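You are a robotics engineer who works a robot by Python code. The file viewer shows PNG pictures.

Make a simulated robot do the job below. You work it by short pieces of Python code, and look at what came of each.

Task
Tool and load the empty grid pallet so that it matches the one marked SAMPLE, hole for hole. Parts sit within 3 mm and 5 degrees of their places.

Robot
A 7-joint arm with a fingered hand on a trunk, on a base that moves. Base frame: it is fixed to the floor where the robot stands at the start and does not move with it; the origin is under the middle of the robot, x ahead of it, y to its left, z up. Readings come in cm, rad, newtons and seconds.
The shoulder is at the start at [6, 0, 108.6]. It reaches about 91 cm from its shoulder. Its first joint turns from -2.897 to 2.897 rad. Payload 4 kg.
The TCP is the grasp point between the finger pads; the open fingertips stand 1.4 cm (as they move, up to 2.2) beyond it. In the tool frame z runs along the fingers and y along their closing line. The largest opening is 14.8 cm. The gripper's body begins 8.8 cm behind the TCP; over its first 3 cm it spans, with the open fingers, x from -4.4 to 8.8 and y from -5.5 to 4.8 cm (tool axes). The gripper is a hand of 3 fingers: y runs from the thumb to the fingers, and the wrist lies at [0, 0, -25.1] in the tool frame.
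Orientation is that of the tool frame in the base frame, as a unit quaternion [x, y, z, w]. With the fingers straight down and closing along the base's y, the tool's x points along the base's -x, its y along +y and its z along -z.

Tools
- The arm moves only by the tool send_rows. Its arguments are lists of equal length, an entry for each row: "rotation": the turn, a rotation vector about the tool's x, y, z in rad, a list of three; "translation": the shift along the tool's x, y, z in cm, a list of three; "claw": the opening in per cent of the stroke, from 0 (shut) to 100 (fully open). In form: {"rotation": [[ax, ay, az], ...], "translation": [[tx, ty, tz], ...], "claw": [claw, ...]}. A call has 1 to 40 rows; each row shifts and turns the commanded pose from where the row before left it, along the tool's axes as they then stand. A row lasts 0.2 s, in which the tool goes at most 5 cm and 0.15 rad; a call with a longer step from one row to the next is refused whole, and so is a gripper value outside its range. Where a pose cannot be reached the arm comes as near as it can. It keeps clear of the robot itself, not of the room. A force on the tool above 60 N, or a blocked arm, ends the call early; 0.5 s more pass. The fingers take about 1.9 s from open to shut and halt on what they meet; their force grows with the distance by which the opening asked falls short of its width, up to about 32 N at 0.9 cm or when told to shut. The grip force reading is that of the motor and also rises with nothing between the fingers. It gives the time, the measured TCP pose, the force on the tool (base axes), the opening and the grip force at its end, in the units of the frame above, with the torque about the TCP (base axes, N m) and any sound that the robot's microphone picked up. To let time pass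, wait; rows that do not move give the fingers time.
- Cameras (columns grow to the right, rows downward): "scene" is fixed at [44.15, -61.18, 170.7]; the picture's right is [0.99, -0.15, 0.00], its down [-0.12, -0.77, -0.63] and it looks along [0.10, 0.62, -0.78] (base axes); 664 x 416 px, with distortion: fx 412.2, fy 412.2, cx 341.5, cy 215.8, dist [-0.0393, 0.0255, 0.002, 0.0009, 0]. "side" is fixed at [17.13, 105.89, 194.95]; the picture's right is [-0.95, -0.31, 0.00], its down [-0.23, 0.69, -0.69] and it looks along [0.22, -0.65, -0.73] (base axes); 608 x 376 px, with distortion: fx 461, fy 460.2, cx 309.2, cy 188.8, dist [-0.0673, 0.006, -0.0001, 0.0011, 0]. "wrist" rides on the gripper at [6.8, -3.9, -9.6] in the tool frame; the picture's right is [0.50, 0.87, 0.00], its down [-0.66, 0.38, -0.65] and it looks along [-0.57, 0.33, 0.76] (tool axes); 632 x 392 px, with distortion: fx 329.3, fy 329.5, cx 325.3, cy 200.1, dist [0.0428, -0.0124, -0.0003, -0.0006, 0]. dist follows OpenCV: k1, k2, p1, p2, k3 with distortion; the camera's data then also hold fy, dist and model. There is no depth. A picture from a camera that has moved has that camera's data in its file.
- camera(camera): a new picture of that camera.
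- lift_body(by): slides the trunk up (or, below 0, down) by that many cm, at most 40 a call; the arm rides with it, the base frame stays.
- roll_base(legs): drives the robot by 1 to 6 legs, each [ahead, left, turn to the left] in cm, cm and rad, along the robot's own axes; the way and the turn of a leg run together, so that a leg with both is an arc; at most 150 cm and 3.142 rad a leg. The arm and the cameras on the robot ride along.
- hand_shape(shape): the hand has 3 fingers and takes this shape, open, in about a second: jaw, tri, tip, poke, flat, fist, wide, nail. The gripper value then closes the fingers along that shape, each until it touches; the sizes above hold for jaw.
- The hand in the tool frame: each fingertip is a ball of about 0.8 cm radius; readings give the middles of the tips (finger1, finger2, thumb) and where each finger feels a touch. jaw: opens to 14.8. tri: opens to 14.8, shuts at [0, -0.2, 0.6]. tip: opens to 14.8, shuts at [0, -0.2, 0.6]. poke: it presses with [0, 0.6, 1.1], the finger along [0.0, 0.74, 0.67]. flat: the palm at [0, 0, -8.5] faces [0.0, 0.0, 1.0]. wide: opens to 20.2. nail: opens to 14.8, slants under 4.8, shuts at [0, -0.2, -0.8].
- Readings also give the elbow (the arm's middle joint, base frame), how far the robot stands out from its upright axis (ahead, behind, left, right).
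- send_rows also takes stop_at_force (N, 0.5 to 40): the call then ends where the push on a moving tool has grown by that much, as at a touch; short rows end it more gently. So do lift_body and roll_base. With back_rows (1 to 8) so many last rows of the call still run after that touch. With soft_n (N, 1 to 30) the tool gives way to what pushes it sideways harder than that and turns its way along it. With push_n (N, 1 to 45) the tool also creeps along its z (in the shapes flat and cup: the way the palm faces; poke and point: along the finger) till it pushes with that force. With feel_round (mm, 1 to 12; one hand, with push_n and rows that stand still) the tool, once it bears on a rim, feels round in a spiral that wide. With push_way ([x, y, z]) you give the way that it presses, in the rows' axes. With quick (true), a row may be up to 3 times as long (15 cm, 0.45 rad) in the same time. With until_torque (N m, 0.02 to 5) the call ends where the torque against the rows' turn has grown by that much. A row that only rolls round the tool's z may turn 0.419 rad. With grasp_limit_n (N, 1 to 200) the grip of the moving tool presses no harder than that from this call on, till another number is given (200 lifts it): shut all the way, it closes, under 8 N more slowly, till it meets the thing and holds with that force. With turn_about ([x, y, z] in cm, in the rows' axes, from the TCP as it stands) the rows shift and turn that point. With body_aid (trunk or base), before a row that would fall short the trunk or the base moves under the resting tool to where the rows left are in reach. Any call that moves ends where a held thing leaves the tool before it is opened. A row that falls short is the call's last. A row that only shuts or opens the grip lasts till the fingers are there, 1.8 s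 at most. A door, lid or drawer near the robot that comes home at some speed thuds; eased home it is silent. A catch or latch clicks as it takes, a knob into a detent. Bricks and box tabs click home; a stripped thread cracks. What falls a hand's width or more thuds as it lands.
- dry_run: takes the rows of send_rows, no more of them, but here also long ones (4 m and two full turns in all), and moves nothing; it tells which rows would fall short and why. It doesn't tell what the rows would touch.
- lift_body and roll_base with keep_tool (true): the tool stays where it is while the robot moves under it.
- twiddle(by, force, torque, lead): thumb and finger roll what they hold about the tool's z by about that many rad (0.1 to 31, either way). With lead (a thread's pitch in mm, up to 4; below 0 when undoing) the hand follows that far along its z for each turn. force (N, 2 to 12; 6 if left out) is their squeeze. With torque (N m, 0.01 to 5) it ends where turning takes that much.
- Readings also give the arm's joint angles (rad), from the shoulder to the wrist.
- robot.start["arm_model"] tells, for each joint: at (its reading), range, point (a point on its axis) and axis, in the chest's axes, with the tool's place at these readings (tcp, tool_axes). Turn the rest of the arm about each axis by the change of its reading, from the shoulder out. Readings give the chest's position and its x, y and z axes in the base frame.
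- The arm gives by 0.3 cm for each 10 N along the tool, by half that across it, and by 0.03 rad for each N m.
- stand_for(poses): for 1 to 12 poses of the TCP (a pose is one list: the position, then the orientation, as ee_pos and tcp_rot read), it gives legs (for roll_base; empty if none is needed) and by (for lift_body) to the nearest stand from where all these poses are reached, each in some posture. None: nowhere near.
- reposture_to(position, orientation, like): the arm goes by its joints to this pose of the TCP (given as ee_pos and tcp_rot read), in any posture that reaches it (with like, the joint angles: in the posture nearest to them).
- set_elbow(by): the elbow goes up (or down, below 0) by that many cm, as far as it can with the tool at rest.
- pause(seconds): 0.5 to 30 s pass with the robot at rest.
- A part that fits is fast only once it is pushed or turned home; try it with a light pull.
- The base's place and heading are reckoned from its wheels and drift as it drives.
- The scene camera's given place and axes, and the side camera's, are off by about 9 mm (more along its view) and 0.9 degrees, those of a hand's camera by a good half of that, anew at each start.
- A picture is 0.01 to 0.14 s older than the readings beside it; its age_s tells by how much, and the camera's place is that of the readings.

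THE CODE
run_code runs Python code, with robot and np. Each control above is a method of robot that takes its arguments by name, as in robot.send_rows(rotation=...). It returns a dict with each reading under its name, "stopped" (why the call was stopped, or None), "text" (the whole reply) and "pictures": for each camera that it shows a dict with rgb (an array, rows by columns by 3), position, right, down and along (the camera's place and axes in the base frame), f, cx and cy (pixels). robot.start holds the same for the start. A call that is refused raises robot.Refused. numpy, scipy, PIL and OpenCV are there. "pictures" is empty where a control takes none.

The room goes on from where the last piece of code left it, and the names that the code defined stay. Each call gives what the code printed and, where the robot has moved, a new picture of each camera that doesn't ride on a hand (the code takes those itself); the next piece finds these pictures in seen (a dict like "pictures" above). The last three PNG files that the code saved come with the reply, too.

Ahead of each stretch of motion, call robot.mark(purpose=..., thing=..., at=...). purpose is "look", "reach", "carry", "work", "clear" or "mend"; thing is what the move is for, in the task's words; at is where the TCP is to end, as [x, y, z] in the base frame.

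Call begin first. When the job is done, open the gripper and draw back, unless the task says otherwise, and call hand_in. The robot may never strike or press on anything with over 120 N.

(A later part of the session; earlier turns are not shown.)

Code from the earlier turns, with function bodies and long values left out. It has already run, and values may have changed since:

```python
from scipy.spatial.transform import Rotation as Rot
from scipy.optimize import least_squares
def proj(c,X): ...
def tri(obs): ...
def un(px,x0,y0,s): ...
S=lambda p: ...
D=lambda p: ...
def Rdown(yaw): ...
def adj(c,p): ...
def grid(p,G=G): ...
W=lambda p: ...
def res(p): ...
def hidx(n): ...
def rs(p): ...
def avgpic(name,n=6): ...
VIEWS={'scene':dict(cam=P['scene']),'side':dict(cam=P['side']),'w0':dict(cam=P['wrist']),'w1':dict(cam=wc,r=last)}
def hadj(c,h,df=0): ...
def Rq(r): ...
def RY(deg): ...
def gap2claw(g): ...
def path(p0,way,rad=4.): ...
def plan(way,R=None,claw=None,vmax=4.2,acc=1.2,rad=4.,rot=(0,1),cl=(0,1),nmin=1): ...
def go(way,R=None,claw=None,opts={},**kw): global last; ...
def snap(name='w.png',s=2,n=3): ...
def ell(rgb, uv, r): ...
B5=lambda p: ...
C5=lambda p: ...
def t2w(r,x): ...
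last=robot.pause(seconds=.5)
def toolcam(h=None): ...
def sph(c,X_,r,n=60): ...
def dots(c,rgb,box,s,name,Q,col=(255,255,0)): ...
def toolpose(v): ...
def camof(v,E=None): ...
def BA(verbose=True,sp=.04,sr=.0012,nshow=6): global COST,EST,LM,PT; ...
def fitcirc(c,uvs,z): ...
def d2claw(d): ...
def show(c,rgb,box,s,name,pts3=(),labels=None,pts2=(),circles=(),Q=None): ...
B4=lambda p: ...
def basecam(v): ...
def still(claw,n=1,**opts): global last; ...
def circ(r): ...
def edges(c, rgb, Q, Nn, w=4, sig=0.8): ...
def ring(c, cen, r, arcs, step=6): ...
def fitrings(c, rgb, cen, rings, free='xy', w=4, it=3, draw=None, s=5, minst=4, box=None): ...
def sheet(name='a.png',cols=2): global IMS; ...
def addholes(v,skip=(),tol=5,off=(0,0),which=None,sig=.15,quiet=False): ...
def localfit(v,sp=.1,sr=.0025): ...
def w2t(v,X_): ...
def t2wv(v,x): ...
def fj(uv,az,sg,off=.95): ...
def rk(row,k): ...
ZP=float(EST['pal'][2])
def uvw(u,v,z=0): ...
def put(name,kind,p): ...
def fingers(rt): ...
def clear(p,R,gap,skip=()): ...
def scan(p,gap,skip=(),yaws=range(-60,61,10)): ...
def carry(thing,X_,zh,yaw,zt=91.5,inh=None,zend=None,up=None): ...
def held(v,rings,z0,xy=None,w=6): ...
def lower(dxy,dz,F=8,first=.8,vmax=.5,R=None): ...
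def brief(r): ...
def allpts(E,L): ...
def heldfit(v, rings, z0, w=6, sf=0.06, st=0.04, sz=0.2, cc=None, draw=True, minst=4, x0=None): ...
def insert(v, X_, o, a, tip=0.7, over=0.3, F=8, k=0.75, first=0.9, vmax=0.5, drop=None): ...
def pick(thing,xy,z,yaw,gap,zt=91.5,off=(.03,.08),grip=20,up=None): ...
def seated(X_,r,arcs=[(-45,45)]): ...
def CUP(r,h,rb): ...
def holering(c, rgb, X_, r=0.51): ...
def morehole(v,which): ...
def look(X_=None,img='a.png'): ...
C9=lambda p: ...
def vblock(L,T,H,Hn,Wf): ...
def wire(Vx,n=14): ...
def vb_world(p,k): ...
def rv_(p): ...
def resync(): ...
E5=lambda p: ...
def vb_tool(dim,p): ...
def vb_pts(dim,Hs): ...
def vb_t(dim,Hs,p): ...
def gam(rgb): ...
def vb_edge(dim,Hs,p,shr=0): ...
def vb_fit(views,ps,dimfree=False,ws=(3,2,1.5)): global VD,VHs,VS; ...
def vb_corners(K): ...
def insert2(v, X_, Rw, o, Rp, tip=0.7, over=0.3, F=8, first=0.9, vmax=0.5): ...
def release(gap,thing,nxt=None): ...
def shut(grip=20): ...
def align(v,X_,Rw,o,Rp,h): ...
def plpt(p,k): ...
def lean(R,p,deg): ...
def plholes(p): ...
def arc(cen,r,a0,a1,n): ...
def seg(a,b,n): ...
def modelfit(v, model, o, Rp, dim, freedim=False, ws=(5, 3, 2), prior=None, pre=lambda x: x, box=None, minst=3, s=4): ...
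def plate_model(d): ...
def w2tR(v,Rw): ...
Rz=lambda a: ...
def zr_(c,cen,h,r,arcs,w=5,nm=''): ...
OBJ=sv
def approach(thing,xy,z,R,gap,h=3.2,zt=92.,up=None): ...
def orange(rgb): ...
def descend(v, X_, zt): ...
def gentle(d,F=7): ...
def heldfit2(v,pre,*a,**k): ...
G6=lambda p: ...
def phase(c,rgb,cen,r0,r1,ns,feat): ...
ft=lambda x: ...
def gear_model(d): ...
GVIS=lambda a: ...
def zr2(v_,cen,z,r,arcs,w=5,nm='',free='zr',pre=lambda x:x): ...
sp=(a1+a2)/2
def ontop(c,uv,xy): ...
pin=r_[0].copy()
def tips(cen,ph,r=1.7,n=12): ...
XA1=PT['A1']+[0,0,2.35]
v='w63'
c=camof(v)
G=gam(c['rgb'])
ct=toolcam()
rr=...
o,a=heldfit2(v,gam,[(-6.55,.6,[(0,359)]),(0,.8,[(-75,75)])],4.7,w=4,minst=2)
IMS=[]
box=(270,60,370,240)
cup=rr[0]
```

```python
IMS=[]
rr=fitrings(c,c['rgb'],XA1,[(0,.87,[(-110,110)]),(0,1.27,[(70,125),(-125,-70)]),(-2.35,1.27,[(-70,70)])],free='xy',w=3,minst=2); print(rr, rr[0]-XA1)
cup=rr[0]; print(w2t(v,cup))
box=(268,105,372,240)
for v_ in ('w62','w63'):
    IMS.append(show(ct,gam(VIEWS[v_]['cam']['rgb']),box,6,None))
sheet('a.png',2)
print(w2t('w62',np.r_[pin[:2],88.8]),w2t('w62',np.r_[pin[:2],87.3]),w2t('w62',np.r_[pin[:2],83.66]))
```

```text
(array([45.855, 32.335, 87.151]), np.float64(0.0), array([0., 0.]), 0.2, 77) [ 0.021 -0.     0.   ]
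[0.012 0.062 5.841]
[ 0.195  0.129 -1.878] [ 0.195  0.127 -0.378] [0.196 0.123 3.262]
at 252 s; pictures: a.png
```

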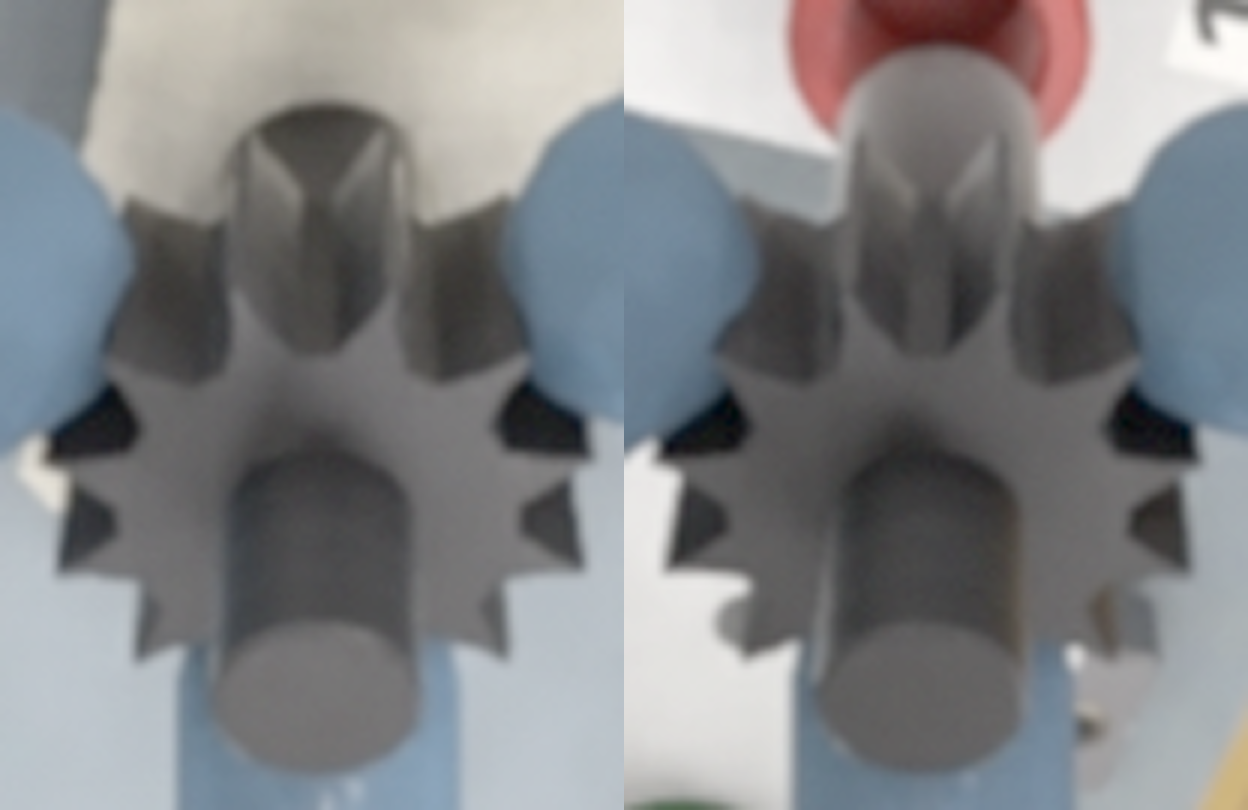

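```python
def pinpts(x,dim,top,bot):
    # tool frame; origin = middle of the teeth's top face; z down
    Rm=Rot.from_rotvec(x[3:6]).as_matrix(); r,h,hs=dim
    L=[[r*np.cos(np.radians(t)),r*np.sin(np.radians(t)),0] for t in top]+[[r*np.cos(np.radians(t)),r*np.sin(np.radians(t)),h] for t in bot]+[[0,0,-hs]]
    return np.array(L)@Rm.T+x[:3]
# the camera lies at tool angle -30; picture right is tool angle +60
t61=[-30+k for k in(-60,60,-90,90,-120,120,-150,150)]; b61=[-30+k for k in(0,-30,30,-60,60)]
u61=un([(128,368),(602,368),(103,486),(624,485),(150,597),(585,595),(243,672),(492,670),(362,115),(234,148),(494,147),(150,243),(579,240),(361,611)],265,70,7)
t63=[-30+k for k in(-15,15,-45,45,-75,75,-105,105,-135,135)]; b63=[-30+k for k in(-15,15)]
u63=un(np.array([(845,290),(1000,288),(715,358),(1141,356),(658,462),(1199,462),(667,572),(1191,573),(745,660),(1115,660),(864,135),(997,133),(921,697)])-[624,0],268,105,6)
up61=w2tR('w61',np.eye(3))@[0,0,-1.]; z61=w2t('w61',np.r_[pin[:2],87.3])
def f(y):
    x=y[:6];x2=y[6:12];dim=y[12:]
    a1=Rot.from_rotvec(x[3:6]).apply([0,0,1.])
    return np.r_[(proj(ct,pinpts(x,dim,t61,b61))-u61).ravel()/.35,(proj(ct,pinpts(x2,dim,t63,b63))-u63).ravel()/.35,(a1-up61)[:2]/.004,(x2[:2]-circ(last)[0][:2])/.08,(x2[2]-x[2]+3.85)/.05,(x[2]-z61[2])/.15]
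so=least_squares(f,np.r_[z61,0,0,0,0,0,-.38,0,0,0,1.65,1.85,1.5]); y=so.x
print(y[:3],np.degrees(y[3:6]),y[6:9],np.degrees(y[9:12]),y[12:],so.fun.round(1))
a=Rot.from_rotvec(y[9:12]).apply([0,0,1.]); ot=y[6:9]
for L_ in (4.6,4.8,5.0): print(L_,ot+a*L_)
IMS=[show(ct,G,(285,95,355,150),9,None,Q=arc(ot+a*L_,.8,-120,60,24)[0]) for L_ in (4.7,4.9)]; sheet('a.png',2)
```

```text
[-0.155 -0.024  3.505] [-0.012 -0.216 -0.059] [-0.039  0.024 -0.299] [-0.756  0.263 -0.275] [1.69  1.787 1.523] [-0.2 -1.  -1.8 -1.4  0.2 -0.3  0.7 -0.5 -0.5 -0.4 -0.2 -0.2  1.1 -0.1 -0.6  0.3  0.5  0.7  0.9  1.  -1.1  1.3 -0.1 -1.4  0.4 -0.4  0.7  2.1  0.1
  0.4  1.3  1.5  0.2 -1.  -2.8  0.3 -2.5 -0.4  1.4  0.1  0.4  0.2  0.2  0.2  1.1  0.3  0.2  0.7 -1.9 -1.   1.7  0.1  0.9 -1.3 -0.2  0.  -1.1 -0.6
  0.9  0.1]
4.6 [-0.018  0.085  4.3  ]
4.8 [-0.017  0.087  4.5  ]
5.0 [-0.016  0.09   4.7  ]
at 252 s; pictures: a.png
```

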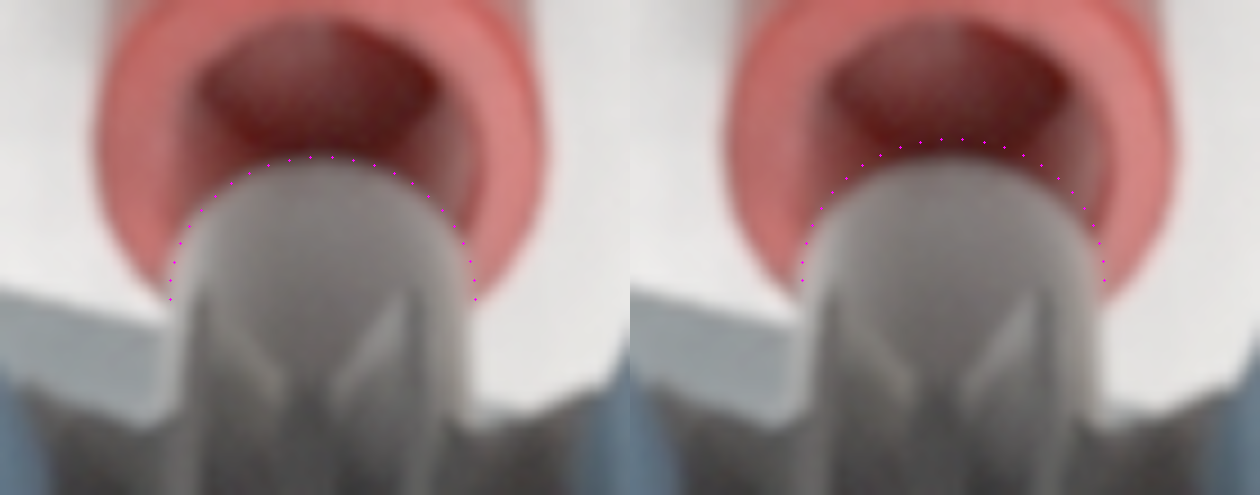

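```python
o=ot+a*4.8+[-.01,-.015,0]
sh=insert('w63',np.r_[cup[:2],ZP+.5],o,a,tip=0,F=4.5,first=.7,over=.35,vmax=.45)
v=snap('c.png'); print(v,last['text'])
```

```text
side [ 0.04 -0.01  0.  ] turn deg [ 0. -0. -0.] expect 3.19
t 254.9 STOP stopped in row 9: the force on the tool changed by as much as was aske ee [45.94 32.26 89.81] err [-0.03 -0.12  0.35] [ 1.  1. -1.] F [0.2, 0.5, -0.1] gap 2.8 grip 7.4
went 3.22 short by -0.03 torque [-0.01, 0.01, -0.06]
w64 time: 254.9
ee_pos: [45.94, 32.26, 89.81]
tcp_rot: [-0.694, 0.72, 0.001, 0.0]
ft_force: [0.2, 0.5, -0.1]
torque: [-0.01, 0.01, -0.06]
finger_gap: 2.8
finger_force: 7.4
shape: jaw
fingertips: [[1.9, 1.05, 0.57], [-1.76, 1.07, 0.42], [-0.03, -2.04, 0.62]]
touch: [[1.53, 0.84, 0.51], [-1.55, 0.68, 0.49], [-0.05, -1.73, 0.55]]
joint angles: [-0.234, 0.737, 0.908, 1.85, -0.724, 0.923, -1.4]
elbow: [47.4, 4.97, 132.41]
joints allow a turn about the tool's z of: [5.76, -1.92]
trunk travel left (down, up): [-52.3, 6.7]
robot x, y, heading: [20.89, -9.83, 0.223]
stands out: [40.3, 31.7, 41.9, 32.3]
chest position: [20.86, -9.81, 108.83]
chest axes: [[0.9751, 0.2218, -0.0001], [-0.2218, 0.9751, -0.0002], [0.0001, 0.0002, 1.0]]
stopped in row 9: the force on the tool changed by as much as was asked; the commanded pose now lies on the row's line, as far along as the tool got
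at 255 s; pictures: scene, side, c.png
```

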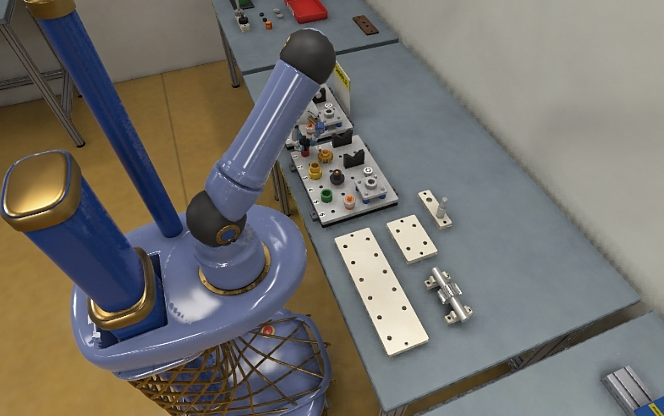

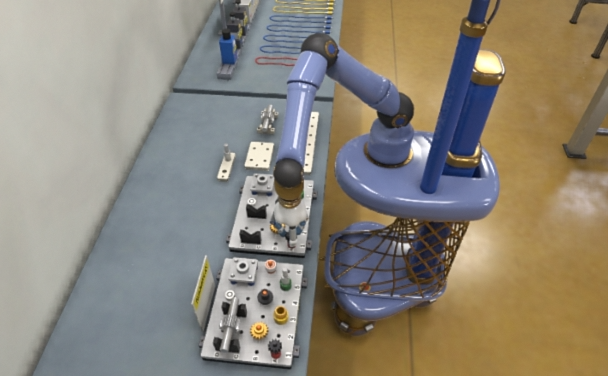

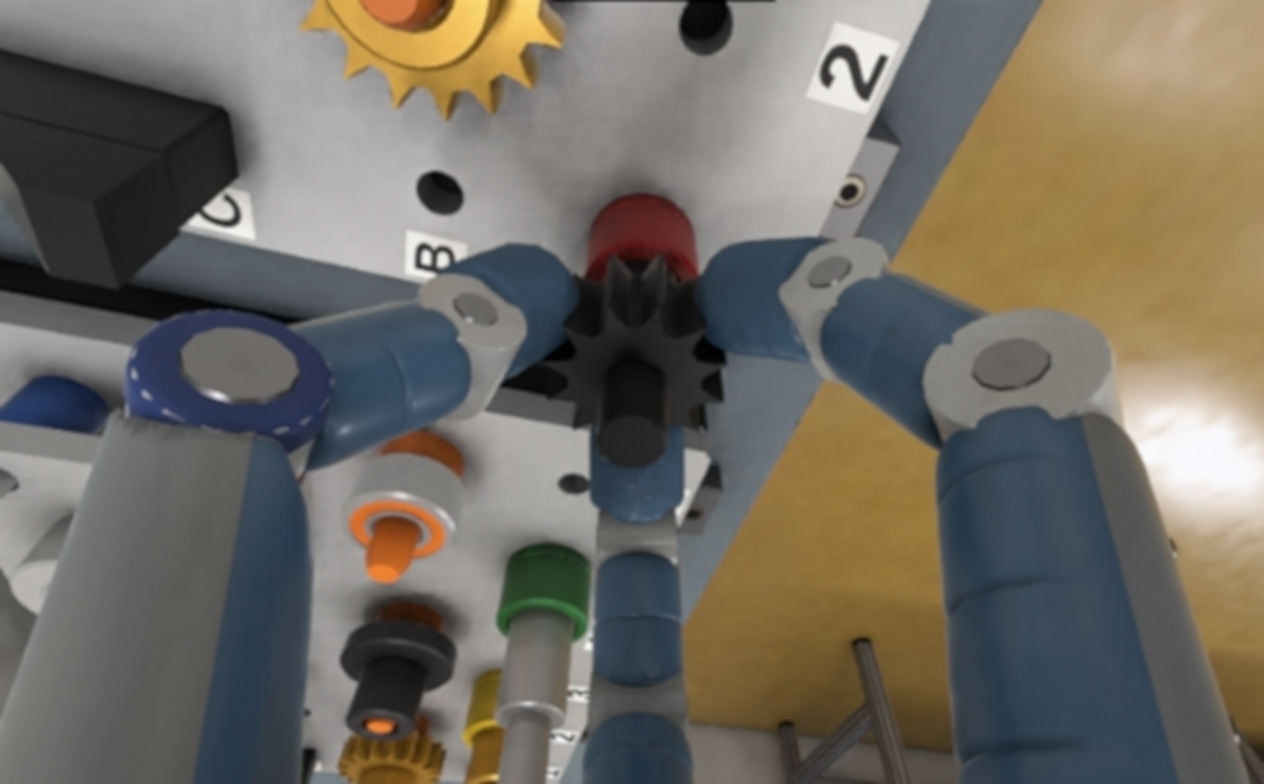

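```python
release(4.5,'pinion shaft at A1')
put('red','pinin',PT['A1']); OBJ['red'][-1]=('c',PT['A1'][0],PT['A1'][1],.6,91.7); OBJ.pop('pinion')
v=approach('stepped shaft',sp,86.8,RY(70),3.8,h=4.2,zt=95.)
c=camof(v); show(c,c['rgb'],(0,0,632,392),2,'c.png',circles=[([sp[0],sp[1],90.35],.75),([sp[0],sp[1],87.4],1.1),([sp[0],sp[1],83.66],1.15)])
print(v)
```

```text
t 256.2  ee [45.94 32.28 89.78] err [-0.03 -0.1   0.02] [ 1.  1. -1.] F [0.0, -0.2, 0.0] gap 4.5 grip 0.1
t 260.1  ee [79.7   4.21 90.95] err [-0.05 -0.03 -0.05] [0. 0. 2.] F [-0.5, -0.4, 0.2] gap 3.79 grip 0.2
w65
at 260 s; pictures: scene, side, c.png
```

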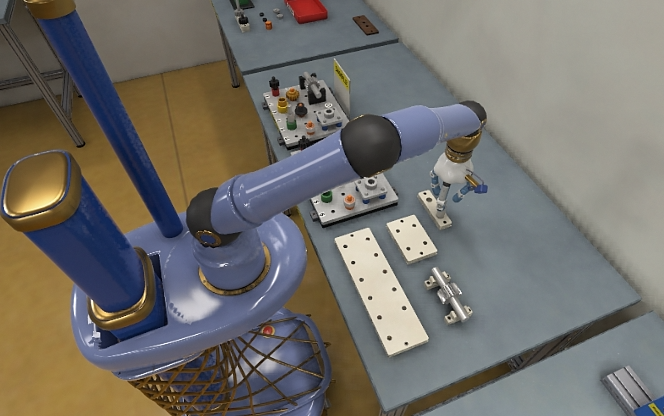

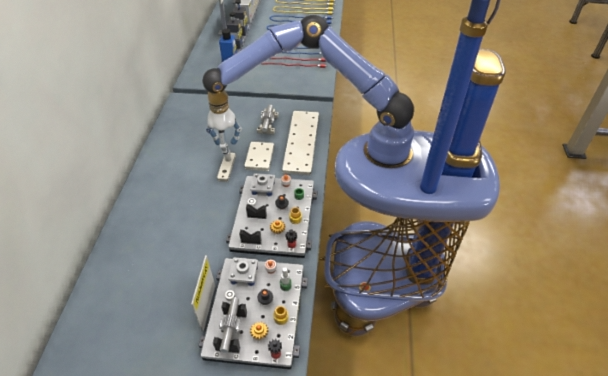

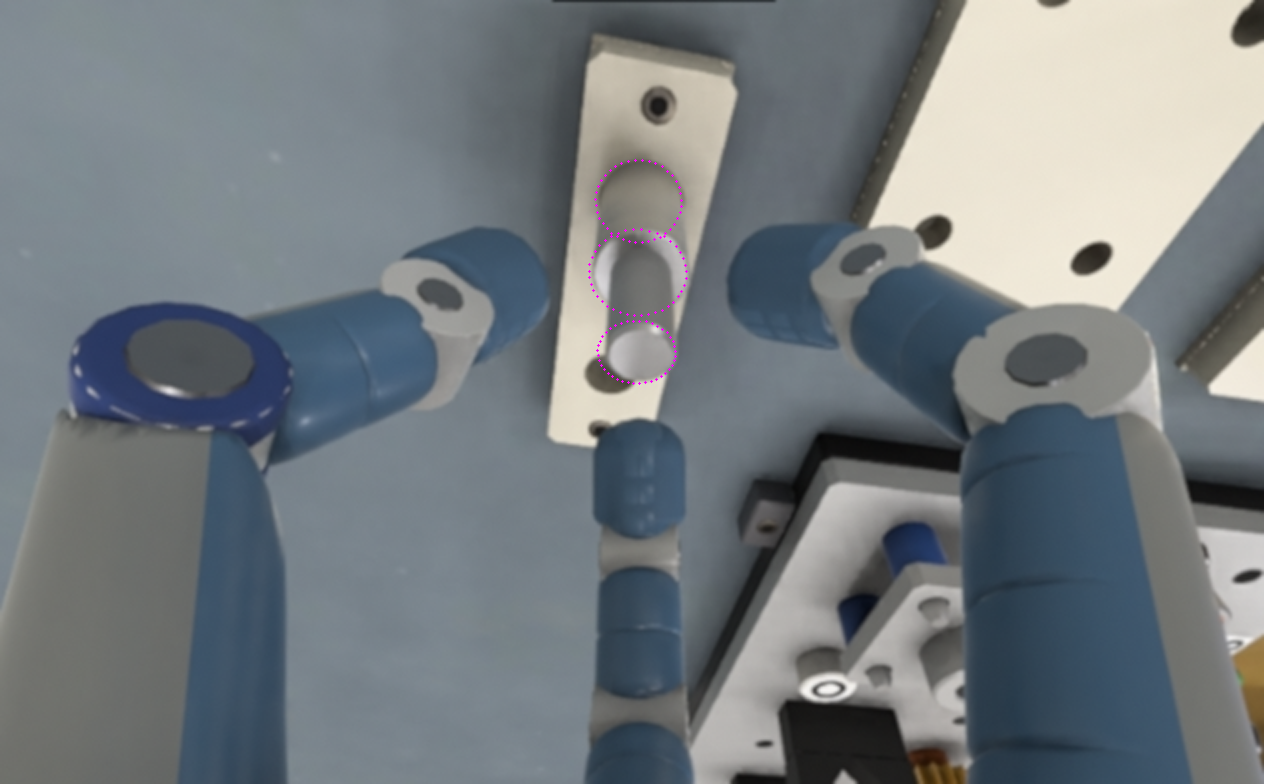

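```python
c=camof('w65'); IMS=[]; box=(280,68,360,200)
IMS.append(show(c,c['rgb'],box,6,None))
r1=fitrings(c,c['rgb'],[sp[0],sp[1],90.35],[(0,.68,[(0,359)])],free='xyr',w=3,minst=2); print(r1)
r2=fitrings(c,c['rgb'],[sp[0],sp[1],87.4],[(0,1.1,[(45,120),(-120,-45)])],free='xyr',w=3,minst=2); print(r2)
r3=fitrings(c,c['rgb'],[sp[0],sp[1],83.66],[(0,1.15,[(-80,80)])],free='xy',w=3,minst=2); print(r3)
IMS.append(show(c,c['rgb'],box,6,None,circles=[(r1[0],.68+r1[1]),(r2[0],1.1+r2[1]),(r3[0],1.15)]))
sheet('a.png',2)
```

```text
(array([79.662,  4.198, 90.35 ]), np.float64(0.014731342689730986), array([0., 0.]), 0.19, 44)
(array([79.614,  4.327, 87.4  ]), np.float64(0.012465362579895022), array([0., 0.]), 0.34, 20)
(array([79.669,  4.198, 83.66 ]), np.float64(0.0), array([0., 0.]), 0.06, 27)
at 260 s; pictures: a.png
```

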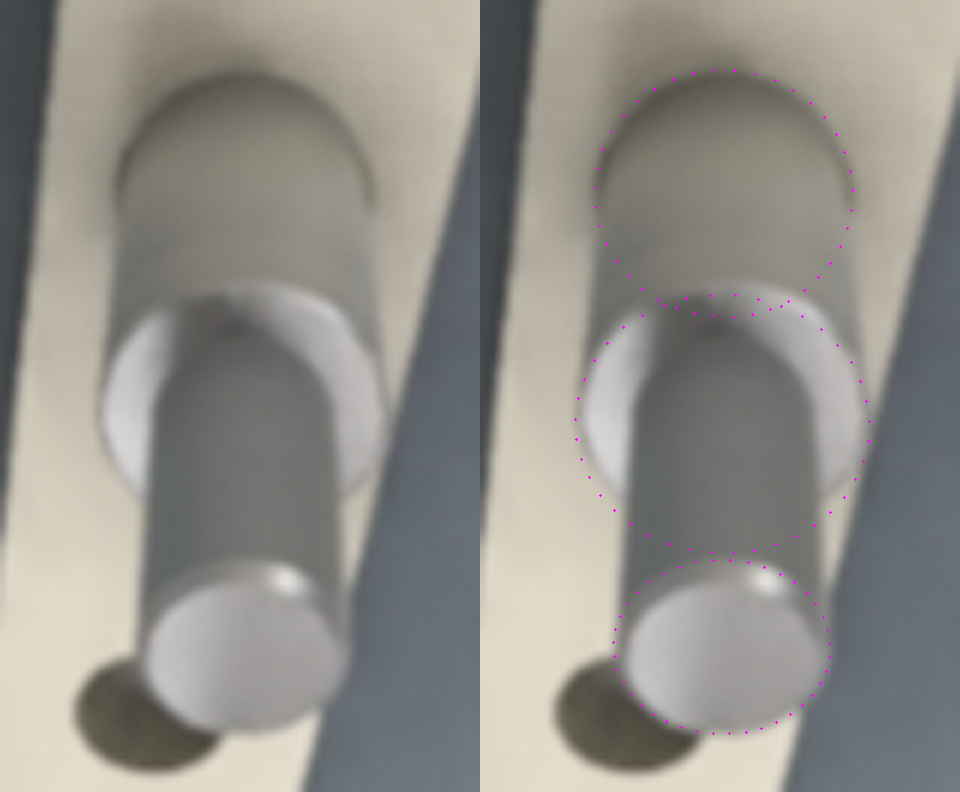

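```python
stp=np.array([79.665,4.198])
descend('w65',np.r_[stp,86.35],.55)
gentle(2.2,F=10)
v=snap('c.png'); print(v,last['text'])
```

```text
down by [-0.029  0.003 -4.04 ]
t 261.8  ee [79.64  4.31 86.84] err [-0.08  0.07 -0.12] [0. 0. 2.] F [0.4, -0.9, -0.3] gap 3.79 grip 0.1
t 262.9  ee [79.65  4.3  86.83] err [-0.07  0.06 -0.13] [0. 0. 2.] F [0.7, -0.1, -0.8] gap 2.21 grip 10.2
in hand [0.073 0.034 0.507] r 0.91 [[0.98, 0.51, 0.51], [-0.89, 0.55, 0.54], [0.12, -1.1, 0.53]]
w66 time: 262.9
ee_pos: [79.65, 4.3, 86.83]
tcp_rot: [-0.663, 0.749, 0.0, 0.0]
ft_force: [0.7, -0.1, -0.8]
mean force: [0.25, -0.11, 0.21]
torque: [-0.01, 0.01, -0.01]
finger_gap: 2.21
finger_force: 10.2
shape: jaw
fingertips: [[1.53, 0.92, 0.45], [-1.45, 0.8, 0.55], [0.01, -1.67, 0.52]]
touch: [[0.98, 0.51, 0.51], [-0.89, 0.55, 0.54], [0.12, -1.1, 0.53]]
joint angles: [0.476, 0.976, 0.812, 1.438, -0.761, 1.058, -2.3]
elbow: [55.66, -13.07, 125.58]
joints allow a turn about the tool's z of: [6.283, -0.873]
trunk travel left (down, up): [-52.3, 6.7]
robot x, y, heading: [20.89, -9.83, 0.223]
stands out: [66.6, 31.7, 32.8, 32.3]
chest position: [20.88, -9.82, 108.84]
chest axes: [[0.9751, 0.2218, -0.0003], [-0.2218, 0.9751, 0.0], [0.0003, 0.0001, 1.0]]
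at 263 s; pictures: scene, side, c.png
```

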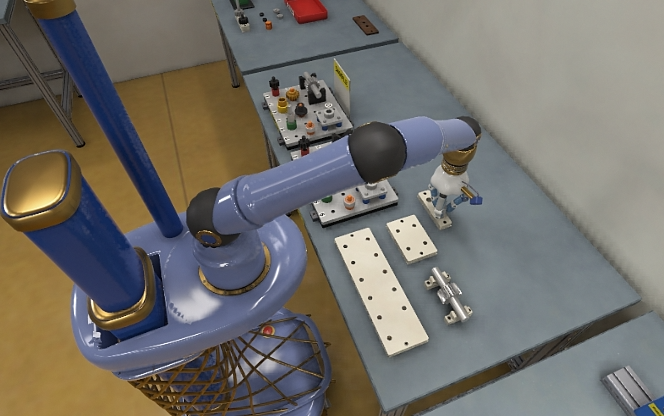

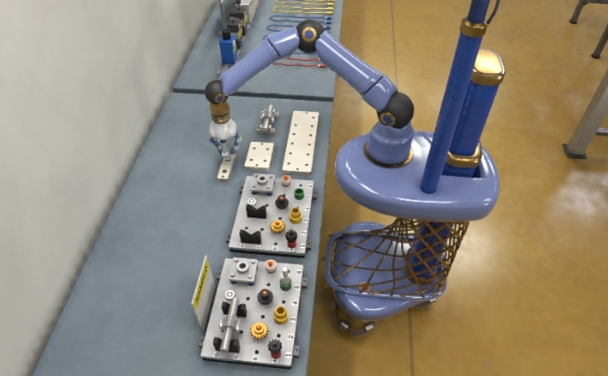

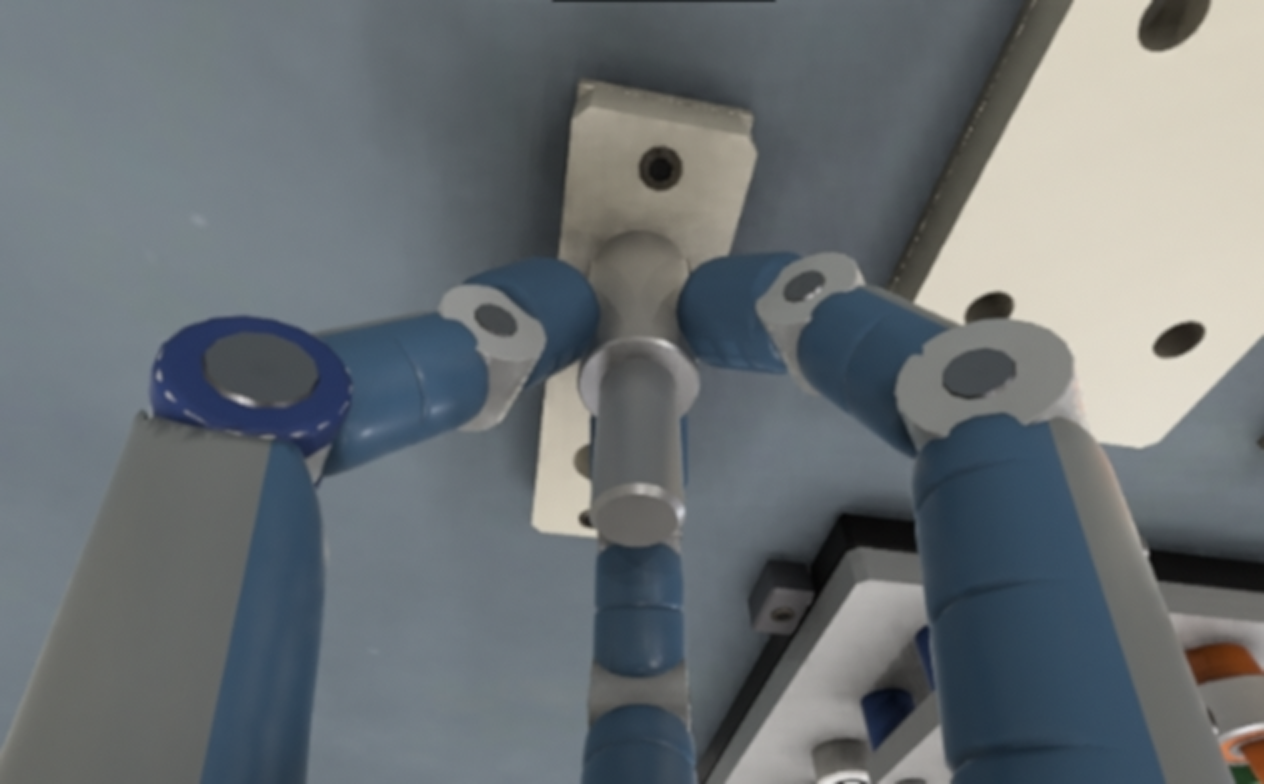

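```python
XA5=PT['A5']+[0,0,2.35]
v=carry('stepped shaft to the green cup at A5',XA5,92.9,70,zt=95.4,zend=89.75)
print(last['text'])
c=camof(v); show(c,c['rgb'],(270,60,370,290),4,'b.png')
```

```text
t 266.1  ee [50.04 13.86 92.78] err [-0.14  0.17 -0.12] [0. 0. 2.] F [1.2, -0.1, -1.6] gap 2.24 grip 9.2
local w67 2 [-0.02 -0.06  0.02 -0.02 -0.11  0.84] max px 0.04
local w67 3 [-0.01 -0.08  0.05  0.13  0.31  2.08] max px 0.21
w67 target in tool [ 0.067 -0.062  5.711]
time: 266.1
ee_pos: [50.04, 13.86, 92.78]
tcp_rot: [-0.663, 0.749, 0.0, 0.0]
ft_force: [1.2, -0.1, -1.6]
torque: [0.03, -0.02, -0.03]
finger_gap: 2.24
finger_force: 9.2
shape: jaw
fingertips: [[1.44, 0.73, 0.58], [-1.29, 0.82, 0.45], [0.01, -1.67, 0.52]]
touch: [[0.94, 0.56, 0.54], [-0.78, 0.46, 0.31], [0.09, -1.16, 0.5]]
joint angles: [0.463, 0.363, 1.124, 2.306, -0.497, 0.738, -1.778]
elbow: [40.55, -8.84, 139.53]
joints allow a turn about the tool's z of: [5.236, -1.745]
trunk travel left (down, up): [-52.3, 6.7]
robot x, y, heading: [20.89, -9.83, 0.223]
stands out: [39.9, 31.7, 32.8, 32.3]
chest position: [20.86, -9.81, 108.86]
chest axes: [[0.9751, 0.2218, -0.0001], [-0.2218, 0.9751, -0.0001], [0.0001, 0.0001, 1.0]]
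at 266 s; pictures: scene, side, a.png, b.png
```

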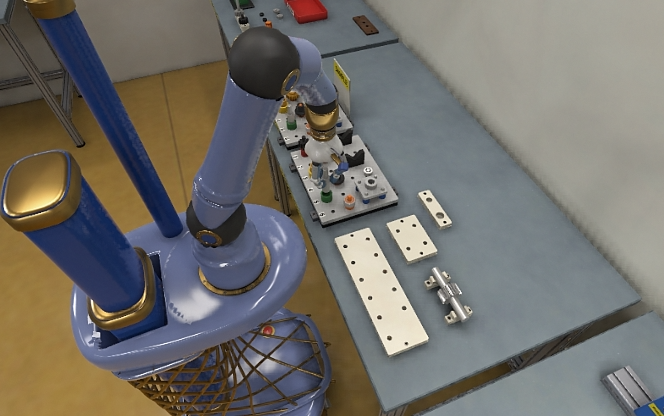

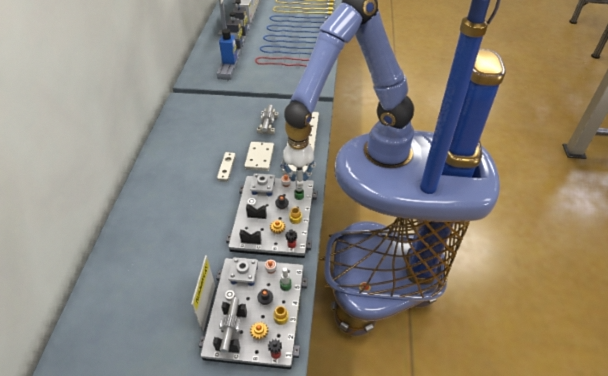

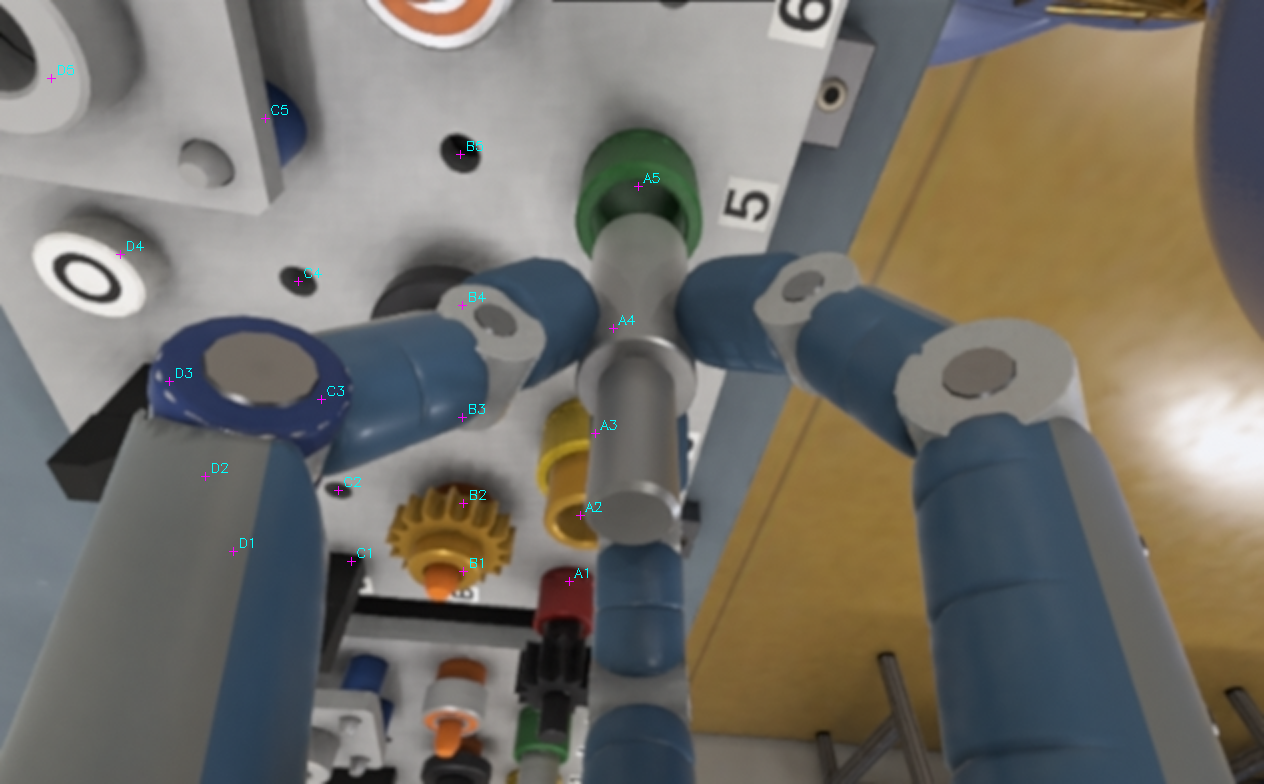

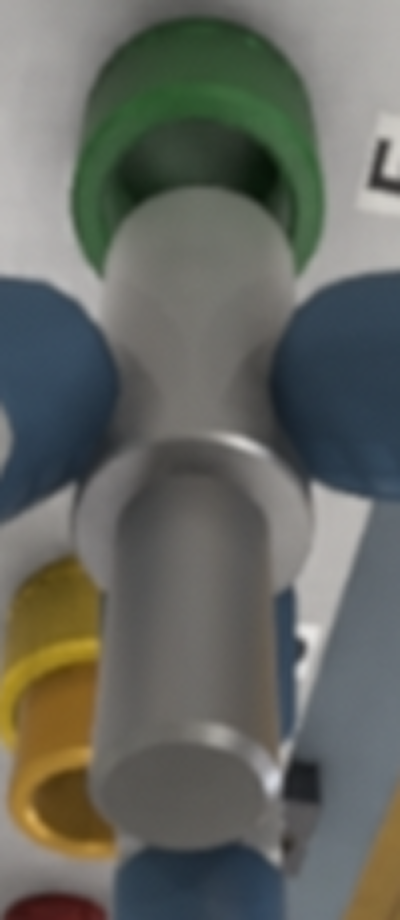

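```python
v='w67'; c=camof(v); IMS=[]
rr=fitrings(c,gam(c['rgb']),XA5,[(0,1.17,[(-100,100)]),(0,1.57,[(70,120),(-120,-70)]),(-2.35,1.57,[(-70,70)])],free='xyr',w=3,minst=2); print(rr, rr[0]-XA5)
cup=rr[0]; print(w2t(v,cup))
# z-up part frame, origin at the shoulder, +x toward the camera
def mstep(dim,foot=True):
    rt,rn,ht,hb=dim
    sil=lambda r,z0,z1,n:[seg([r*r/7.85,s*r*np.sqrt(1-(r/7.85)**2),z0],[r*r/7.85,s*r*np.sqrt(1-(r/7.85)**2),z1],n) for s in(1,-1)]
    L=[arc([0,0,ht],rn-.1,-70,70,12),arc([0,0,ht],rn-.1,140,220,8),arc([0,0,-.1],rt,85,115,5),arc([0,0,-.1],rt,-115,-85,5)]+sil(rn,.4,ht-.3,10)
    if foot: L+=[arc([0,0,-hb],rt,-70,70,16)]+sil(rt,-hb+.1,-hb+1.6,6)
    else: L+=sil(rt,-3.4,-2.6,5)
    return L
Rp0=Rot.from_euler('z',-30,degrees=True).as_matrix()@np.diag([1,-1,-1.])
o65=w2t('w65',np.r_[stp,87.45])
o_,R_,dm=modelfit('w65',lambda d:mstep(d,False),o65,Rp0,[1.1,.7,3.0,5.],freedim=np.array([1,1,1,0],bool),ws=(3,2,2),minst=2,prior=lambda z:np.r_[z[3:6]/.003,(z[:2]-o65[:2])/.03],s=4)
z0=o_[2]-(90.95-86.83); cc=circ(last)[0]
o2,R2,dm2=modelfit(v,mstep,np.r_[cc[:2],z0],Rp0,np.r_[dm[:3],5.0],freedim=np.array([0,0,0,1],bool),ws=(5,3,2),minst=2,prior=lambda z:np.r_[z[5]/.003,(z[:2]-cc[:2])/.08,(z[2]-z0)/.06,(z[9]-5)/.3],s=4)
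print(cc,'axis',-R2[:,2],'foot',o2-R2[:,2]*(dm2[3]+.1))
IMS.append(show(c,gam(c['rgb']),(280,58,360,140),7,None,circles=[(cup,1.17+rr[1]),(cup,1.57+rr[1]),(cup-[0,0,2.35],1.57+rr[1])]))
sheet('a.png',3)
```

```text
(array([50.104, 13.64 , 87.151]), np.float64(0.0063690702216615165), array([0., 0.]), 0.22, 68) [-0.028  0.017  0.   ]
[ 0.053 -0.032  5.71 ]
w65 o [0.007 0.068 3.754] turn [-0. -0. -0.] dim [1.174 0.699 3.283 5.   ] med 0.21 57 / 60
w67 o [ 0.019 -0.052 -0.362] turn [-1.5 -2.   0. ] dim [1.174 0.699 3.283 4.776] med 0.21 60 / 78
[ 0.047 -0.066  0.517] axis [-0.036  0.026  0.999] foot [-0.154  0.076  4.509]
at 266 s; pictures: a.png
```

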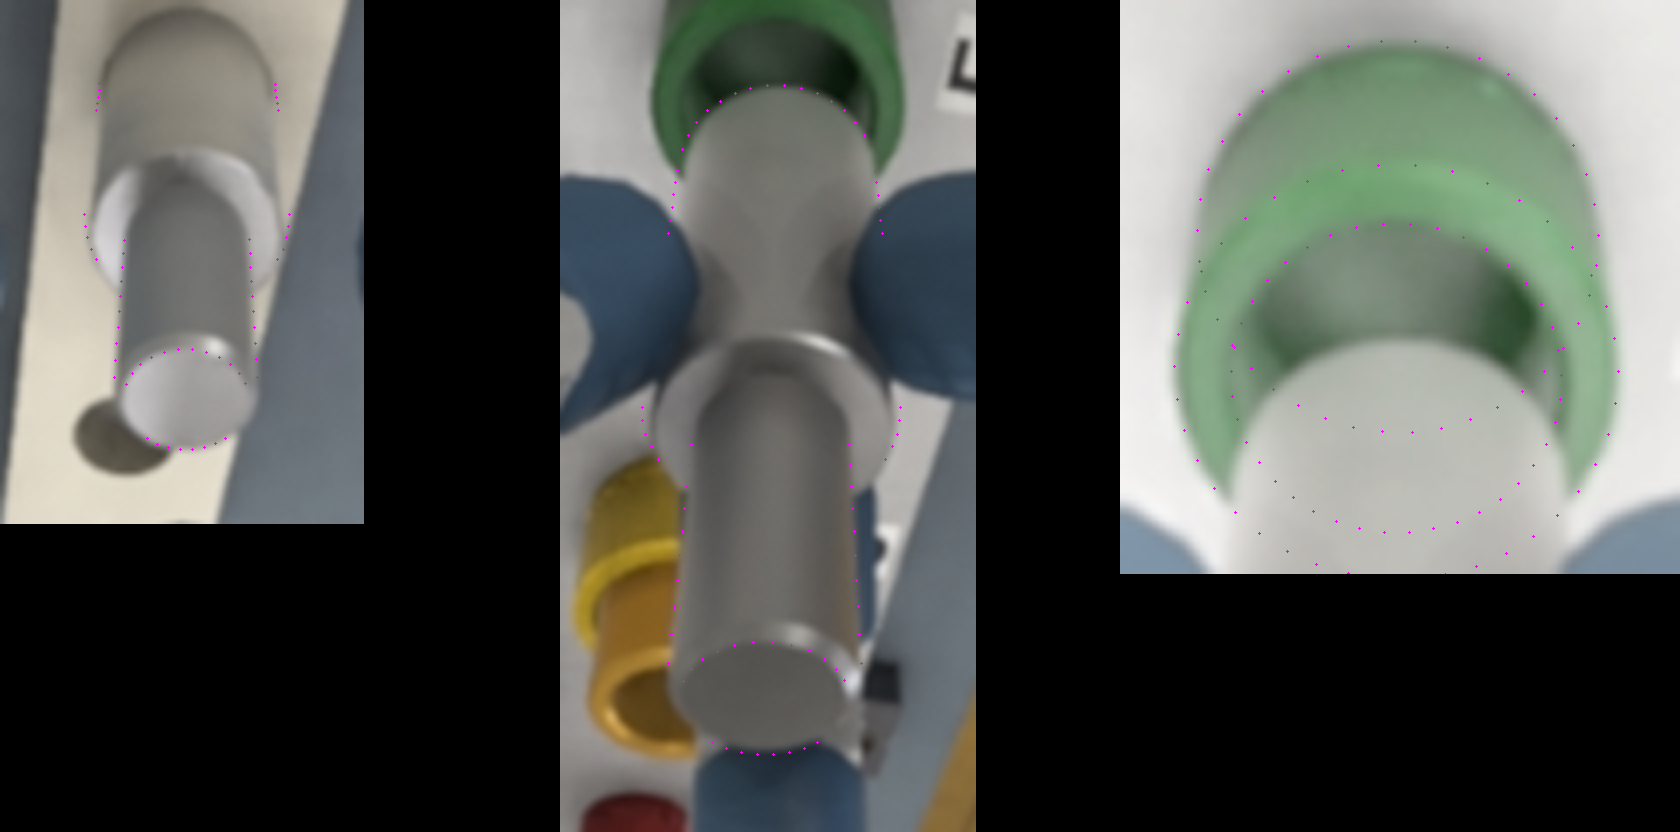

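```python
IMS=[]
def mstep(dim,foot=True):
    rt,rn,ht,hb=dim
    sil=lambda r,z0,z1,n:[seg([r*r/7.85,s*r*np.sqrt(1-(r/7.85)**2),z0],[r*r/7.85,s*r*np.sqrt(1-(r/7.85)**2),z1],n) for s in(1,-1)]
    L=[arc([0,0,ht],rn-.1,-70,70,12),arc([0,0,ht],rn-.1,150,210,6),arc([0,0,0],rt-.08,-70,70,16),arc([0,0,-.08],rt,85,120,5),arc([0,0,-.08],rt,-120,-85,5)]+sil(rn,.4,ht-.3,10)
    if foot: L+=[arc([0,0,-hb],rt,-70,70,16)]+sil(rt,-hb+.1,-hb+1.6,6)
    else: L+=sil(rt,-3.4,-2.6,5)
    return L
o_,R_,dm=modelfit('w65',lambda d:mstep(d,False),o65,Rp0,[1.08,.7,3.0,5.],freedim=np.array([0,0,1,0],bool),ws=(3,2,1.5),minst=2,prior=lambda z:np.r_[z[3:6]/.003,(z[:2]-o65[:2])/.03],s=4)
z0=o_[2]-(90.95-86.83); c66=circ(VIEWS['w66']['r'])[0]
o1,R1,_=modelfit('w66',lambda d:mstep(d,False),np.r_[c66[:2],z0],Rp0,dm,ws=(4,2,1.5),minst=2,prior=lambda z:np.r_[z[5]/.003,(z[:2]-c66[:2])/.08,(z[2]-z0)/.06],s=4)
o2,R2,dm2=modelfit(v,mstep,o1,R1,np.r_[dm[:3],5.0],freedim=np.array([0,0,0,1],bool),ws=(5,3,1.5),minst=2,prior=lambda z:np.r_[z[5]/.003,(z[:2]-cc[:2])/.08,(z[2]-o1[2])/.06,(z[9]-5)/.3],s=4)
print(c66,cc,'axis',-R1[:,2],-R2[:,2],'foot',o2-R2[:,2]*(dm2[3]+.1))
sheet('a.png',3)
```

```text
w65 o [0.005 0.065 3.728] turn [ 0. -0. -0.] dim [1.08  0.7   3.256 5.   ] med 0.22 52 / 74
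w66 o [ 0.054 -0.004 -0.359] turn [-0.6 -0.8 -0. ] dim [1.08  0.7   3.256 5.   ] med 0.22 57 / 74
w67 o [ 0.058 -0.054 -0.362] turn [-0.7 -0.2  0. ] dim [1.08  0.7   3.256 4.736] med 0.21 68 / 92
[0.073 0.034 0.507] [ 0.047 -0.066  0.517] axis [-0.014  0.01   1.   ] [-0.017  0.023  1.   ] foot [-0.026  0.056  4.472]
at 266 s; pictures: a.png
```

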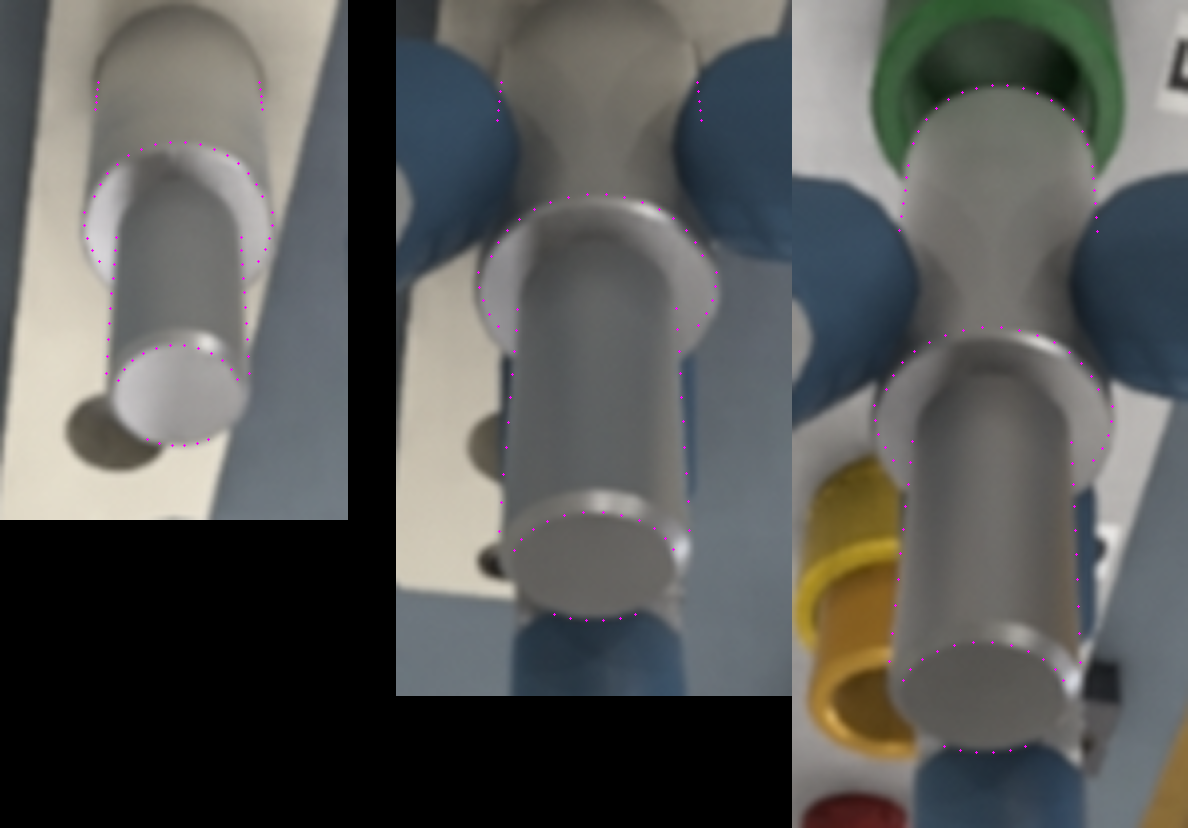

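```python
a=-R2[:,2]; o=o2+a*(dm2[3]+.1)
sh=insert('w67',np.r_[cup[:2],ZP+.5],o,a,tip=0,F=4.5,first=.7,over=.35,vmax=.45)
v=snap('c.png'); print(v,last['text'])
```

```text
side [ 0.03 -0.01  0.  ] turn deg [1.  0.7 0. ] expect 3.09
t 268.5 STOP stopped in row 9: the force on the tool changed by as much as was aske ee [49.97 13.81 89.69] err [-0.21  0.14  0.23] [5. 2. 2.] F [0.6, 0.5, -0.8] gap 2.31 grip 10.2
went 3.09 short by -0.0 torque [-0.04, -0.02, 0.0]
w68 time: 268.5
ee_pos: [49.97, 13.81, 89.69]
tcp_rot: [-0.663, 0.749, -0.008, 0.002]
ft_force: [0.6, 0.5, -0.8]
torque: [-0.04, -0.02, 0.0]
finger_gap: 2.31
finger_force: 10.2
shape: jaw
fingertips: [[1.5, 0.84, 0.36], [-1.28, 0.73, 0.37], [0.01, -1.67, 0.52]]
touch: [[1.02, 0.47, 0.42], [-0.82, 0.5, 0.43], [0.06, -1.12, 0.44]]
joint angles: [0.332, 0.428, 0.995, 2.335, -0.63, 0.661, -1.653]
elbow: [42.5, -7.04, 138.65]
joints allow a turn about the tool's z of: [6.283, -1.745]
trunk travel left (down, up): [-52.3, 6.7]
robot x, y, heading: [20.89, -9.83, 0.223]
stands out: [39.8, 31.7, 32.8, 32.3]
chest position: [20.86, -9.81, 108.86]
chest axes: [[0.9751, 0.2218, -0.0001], [-0.2218, 0.9751, -0.0001], [0.0001, 0.0001, 1.0]]
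stopped in row 9: the force on the tool changed by as much as was asked; the commanded pose now lies on the row's line, as far along as the tool got
at 268 s; pictures: scene, side, c.png
```

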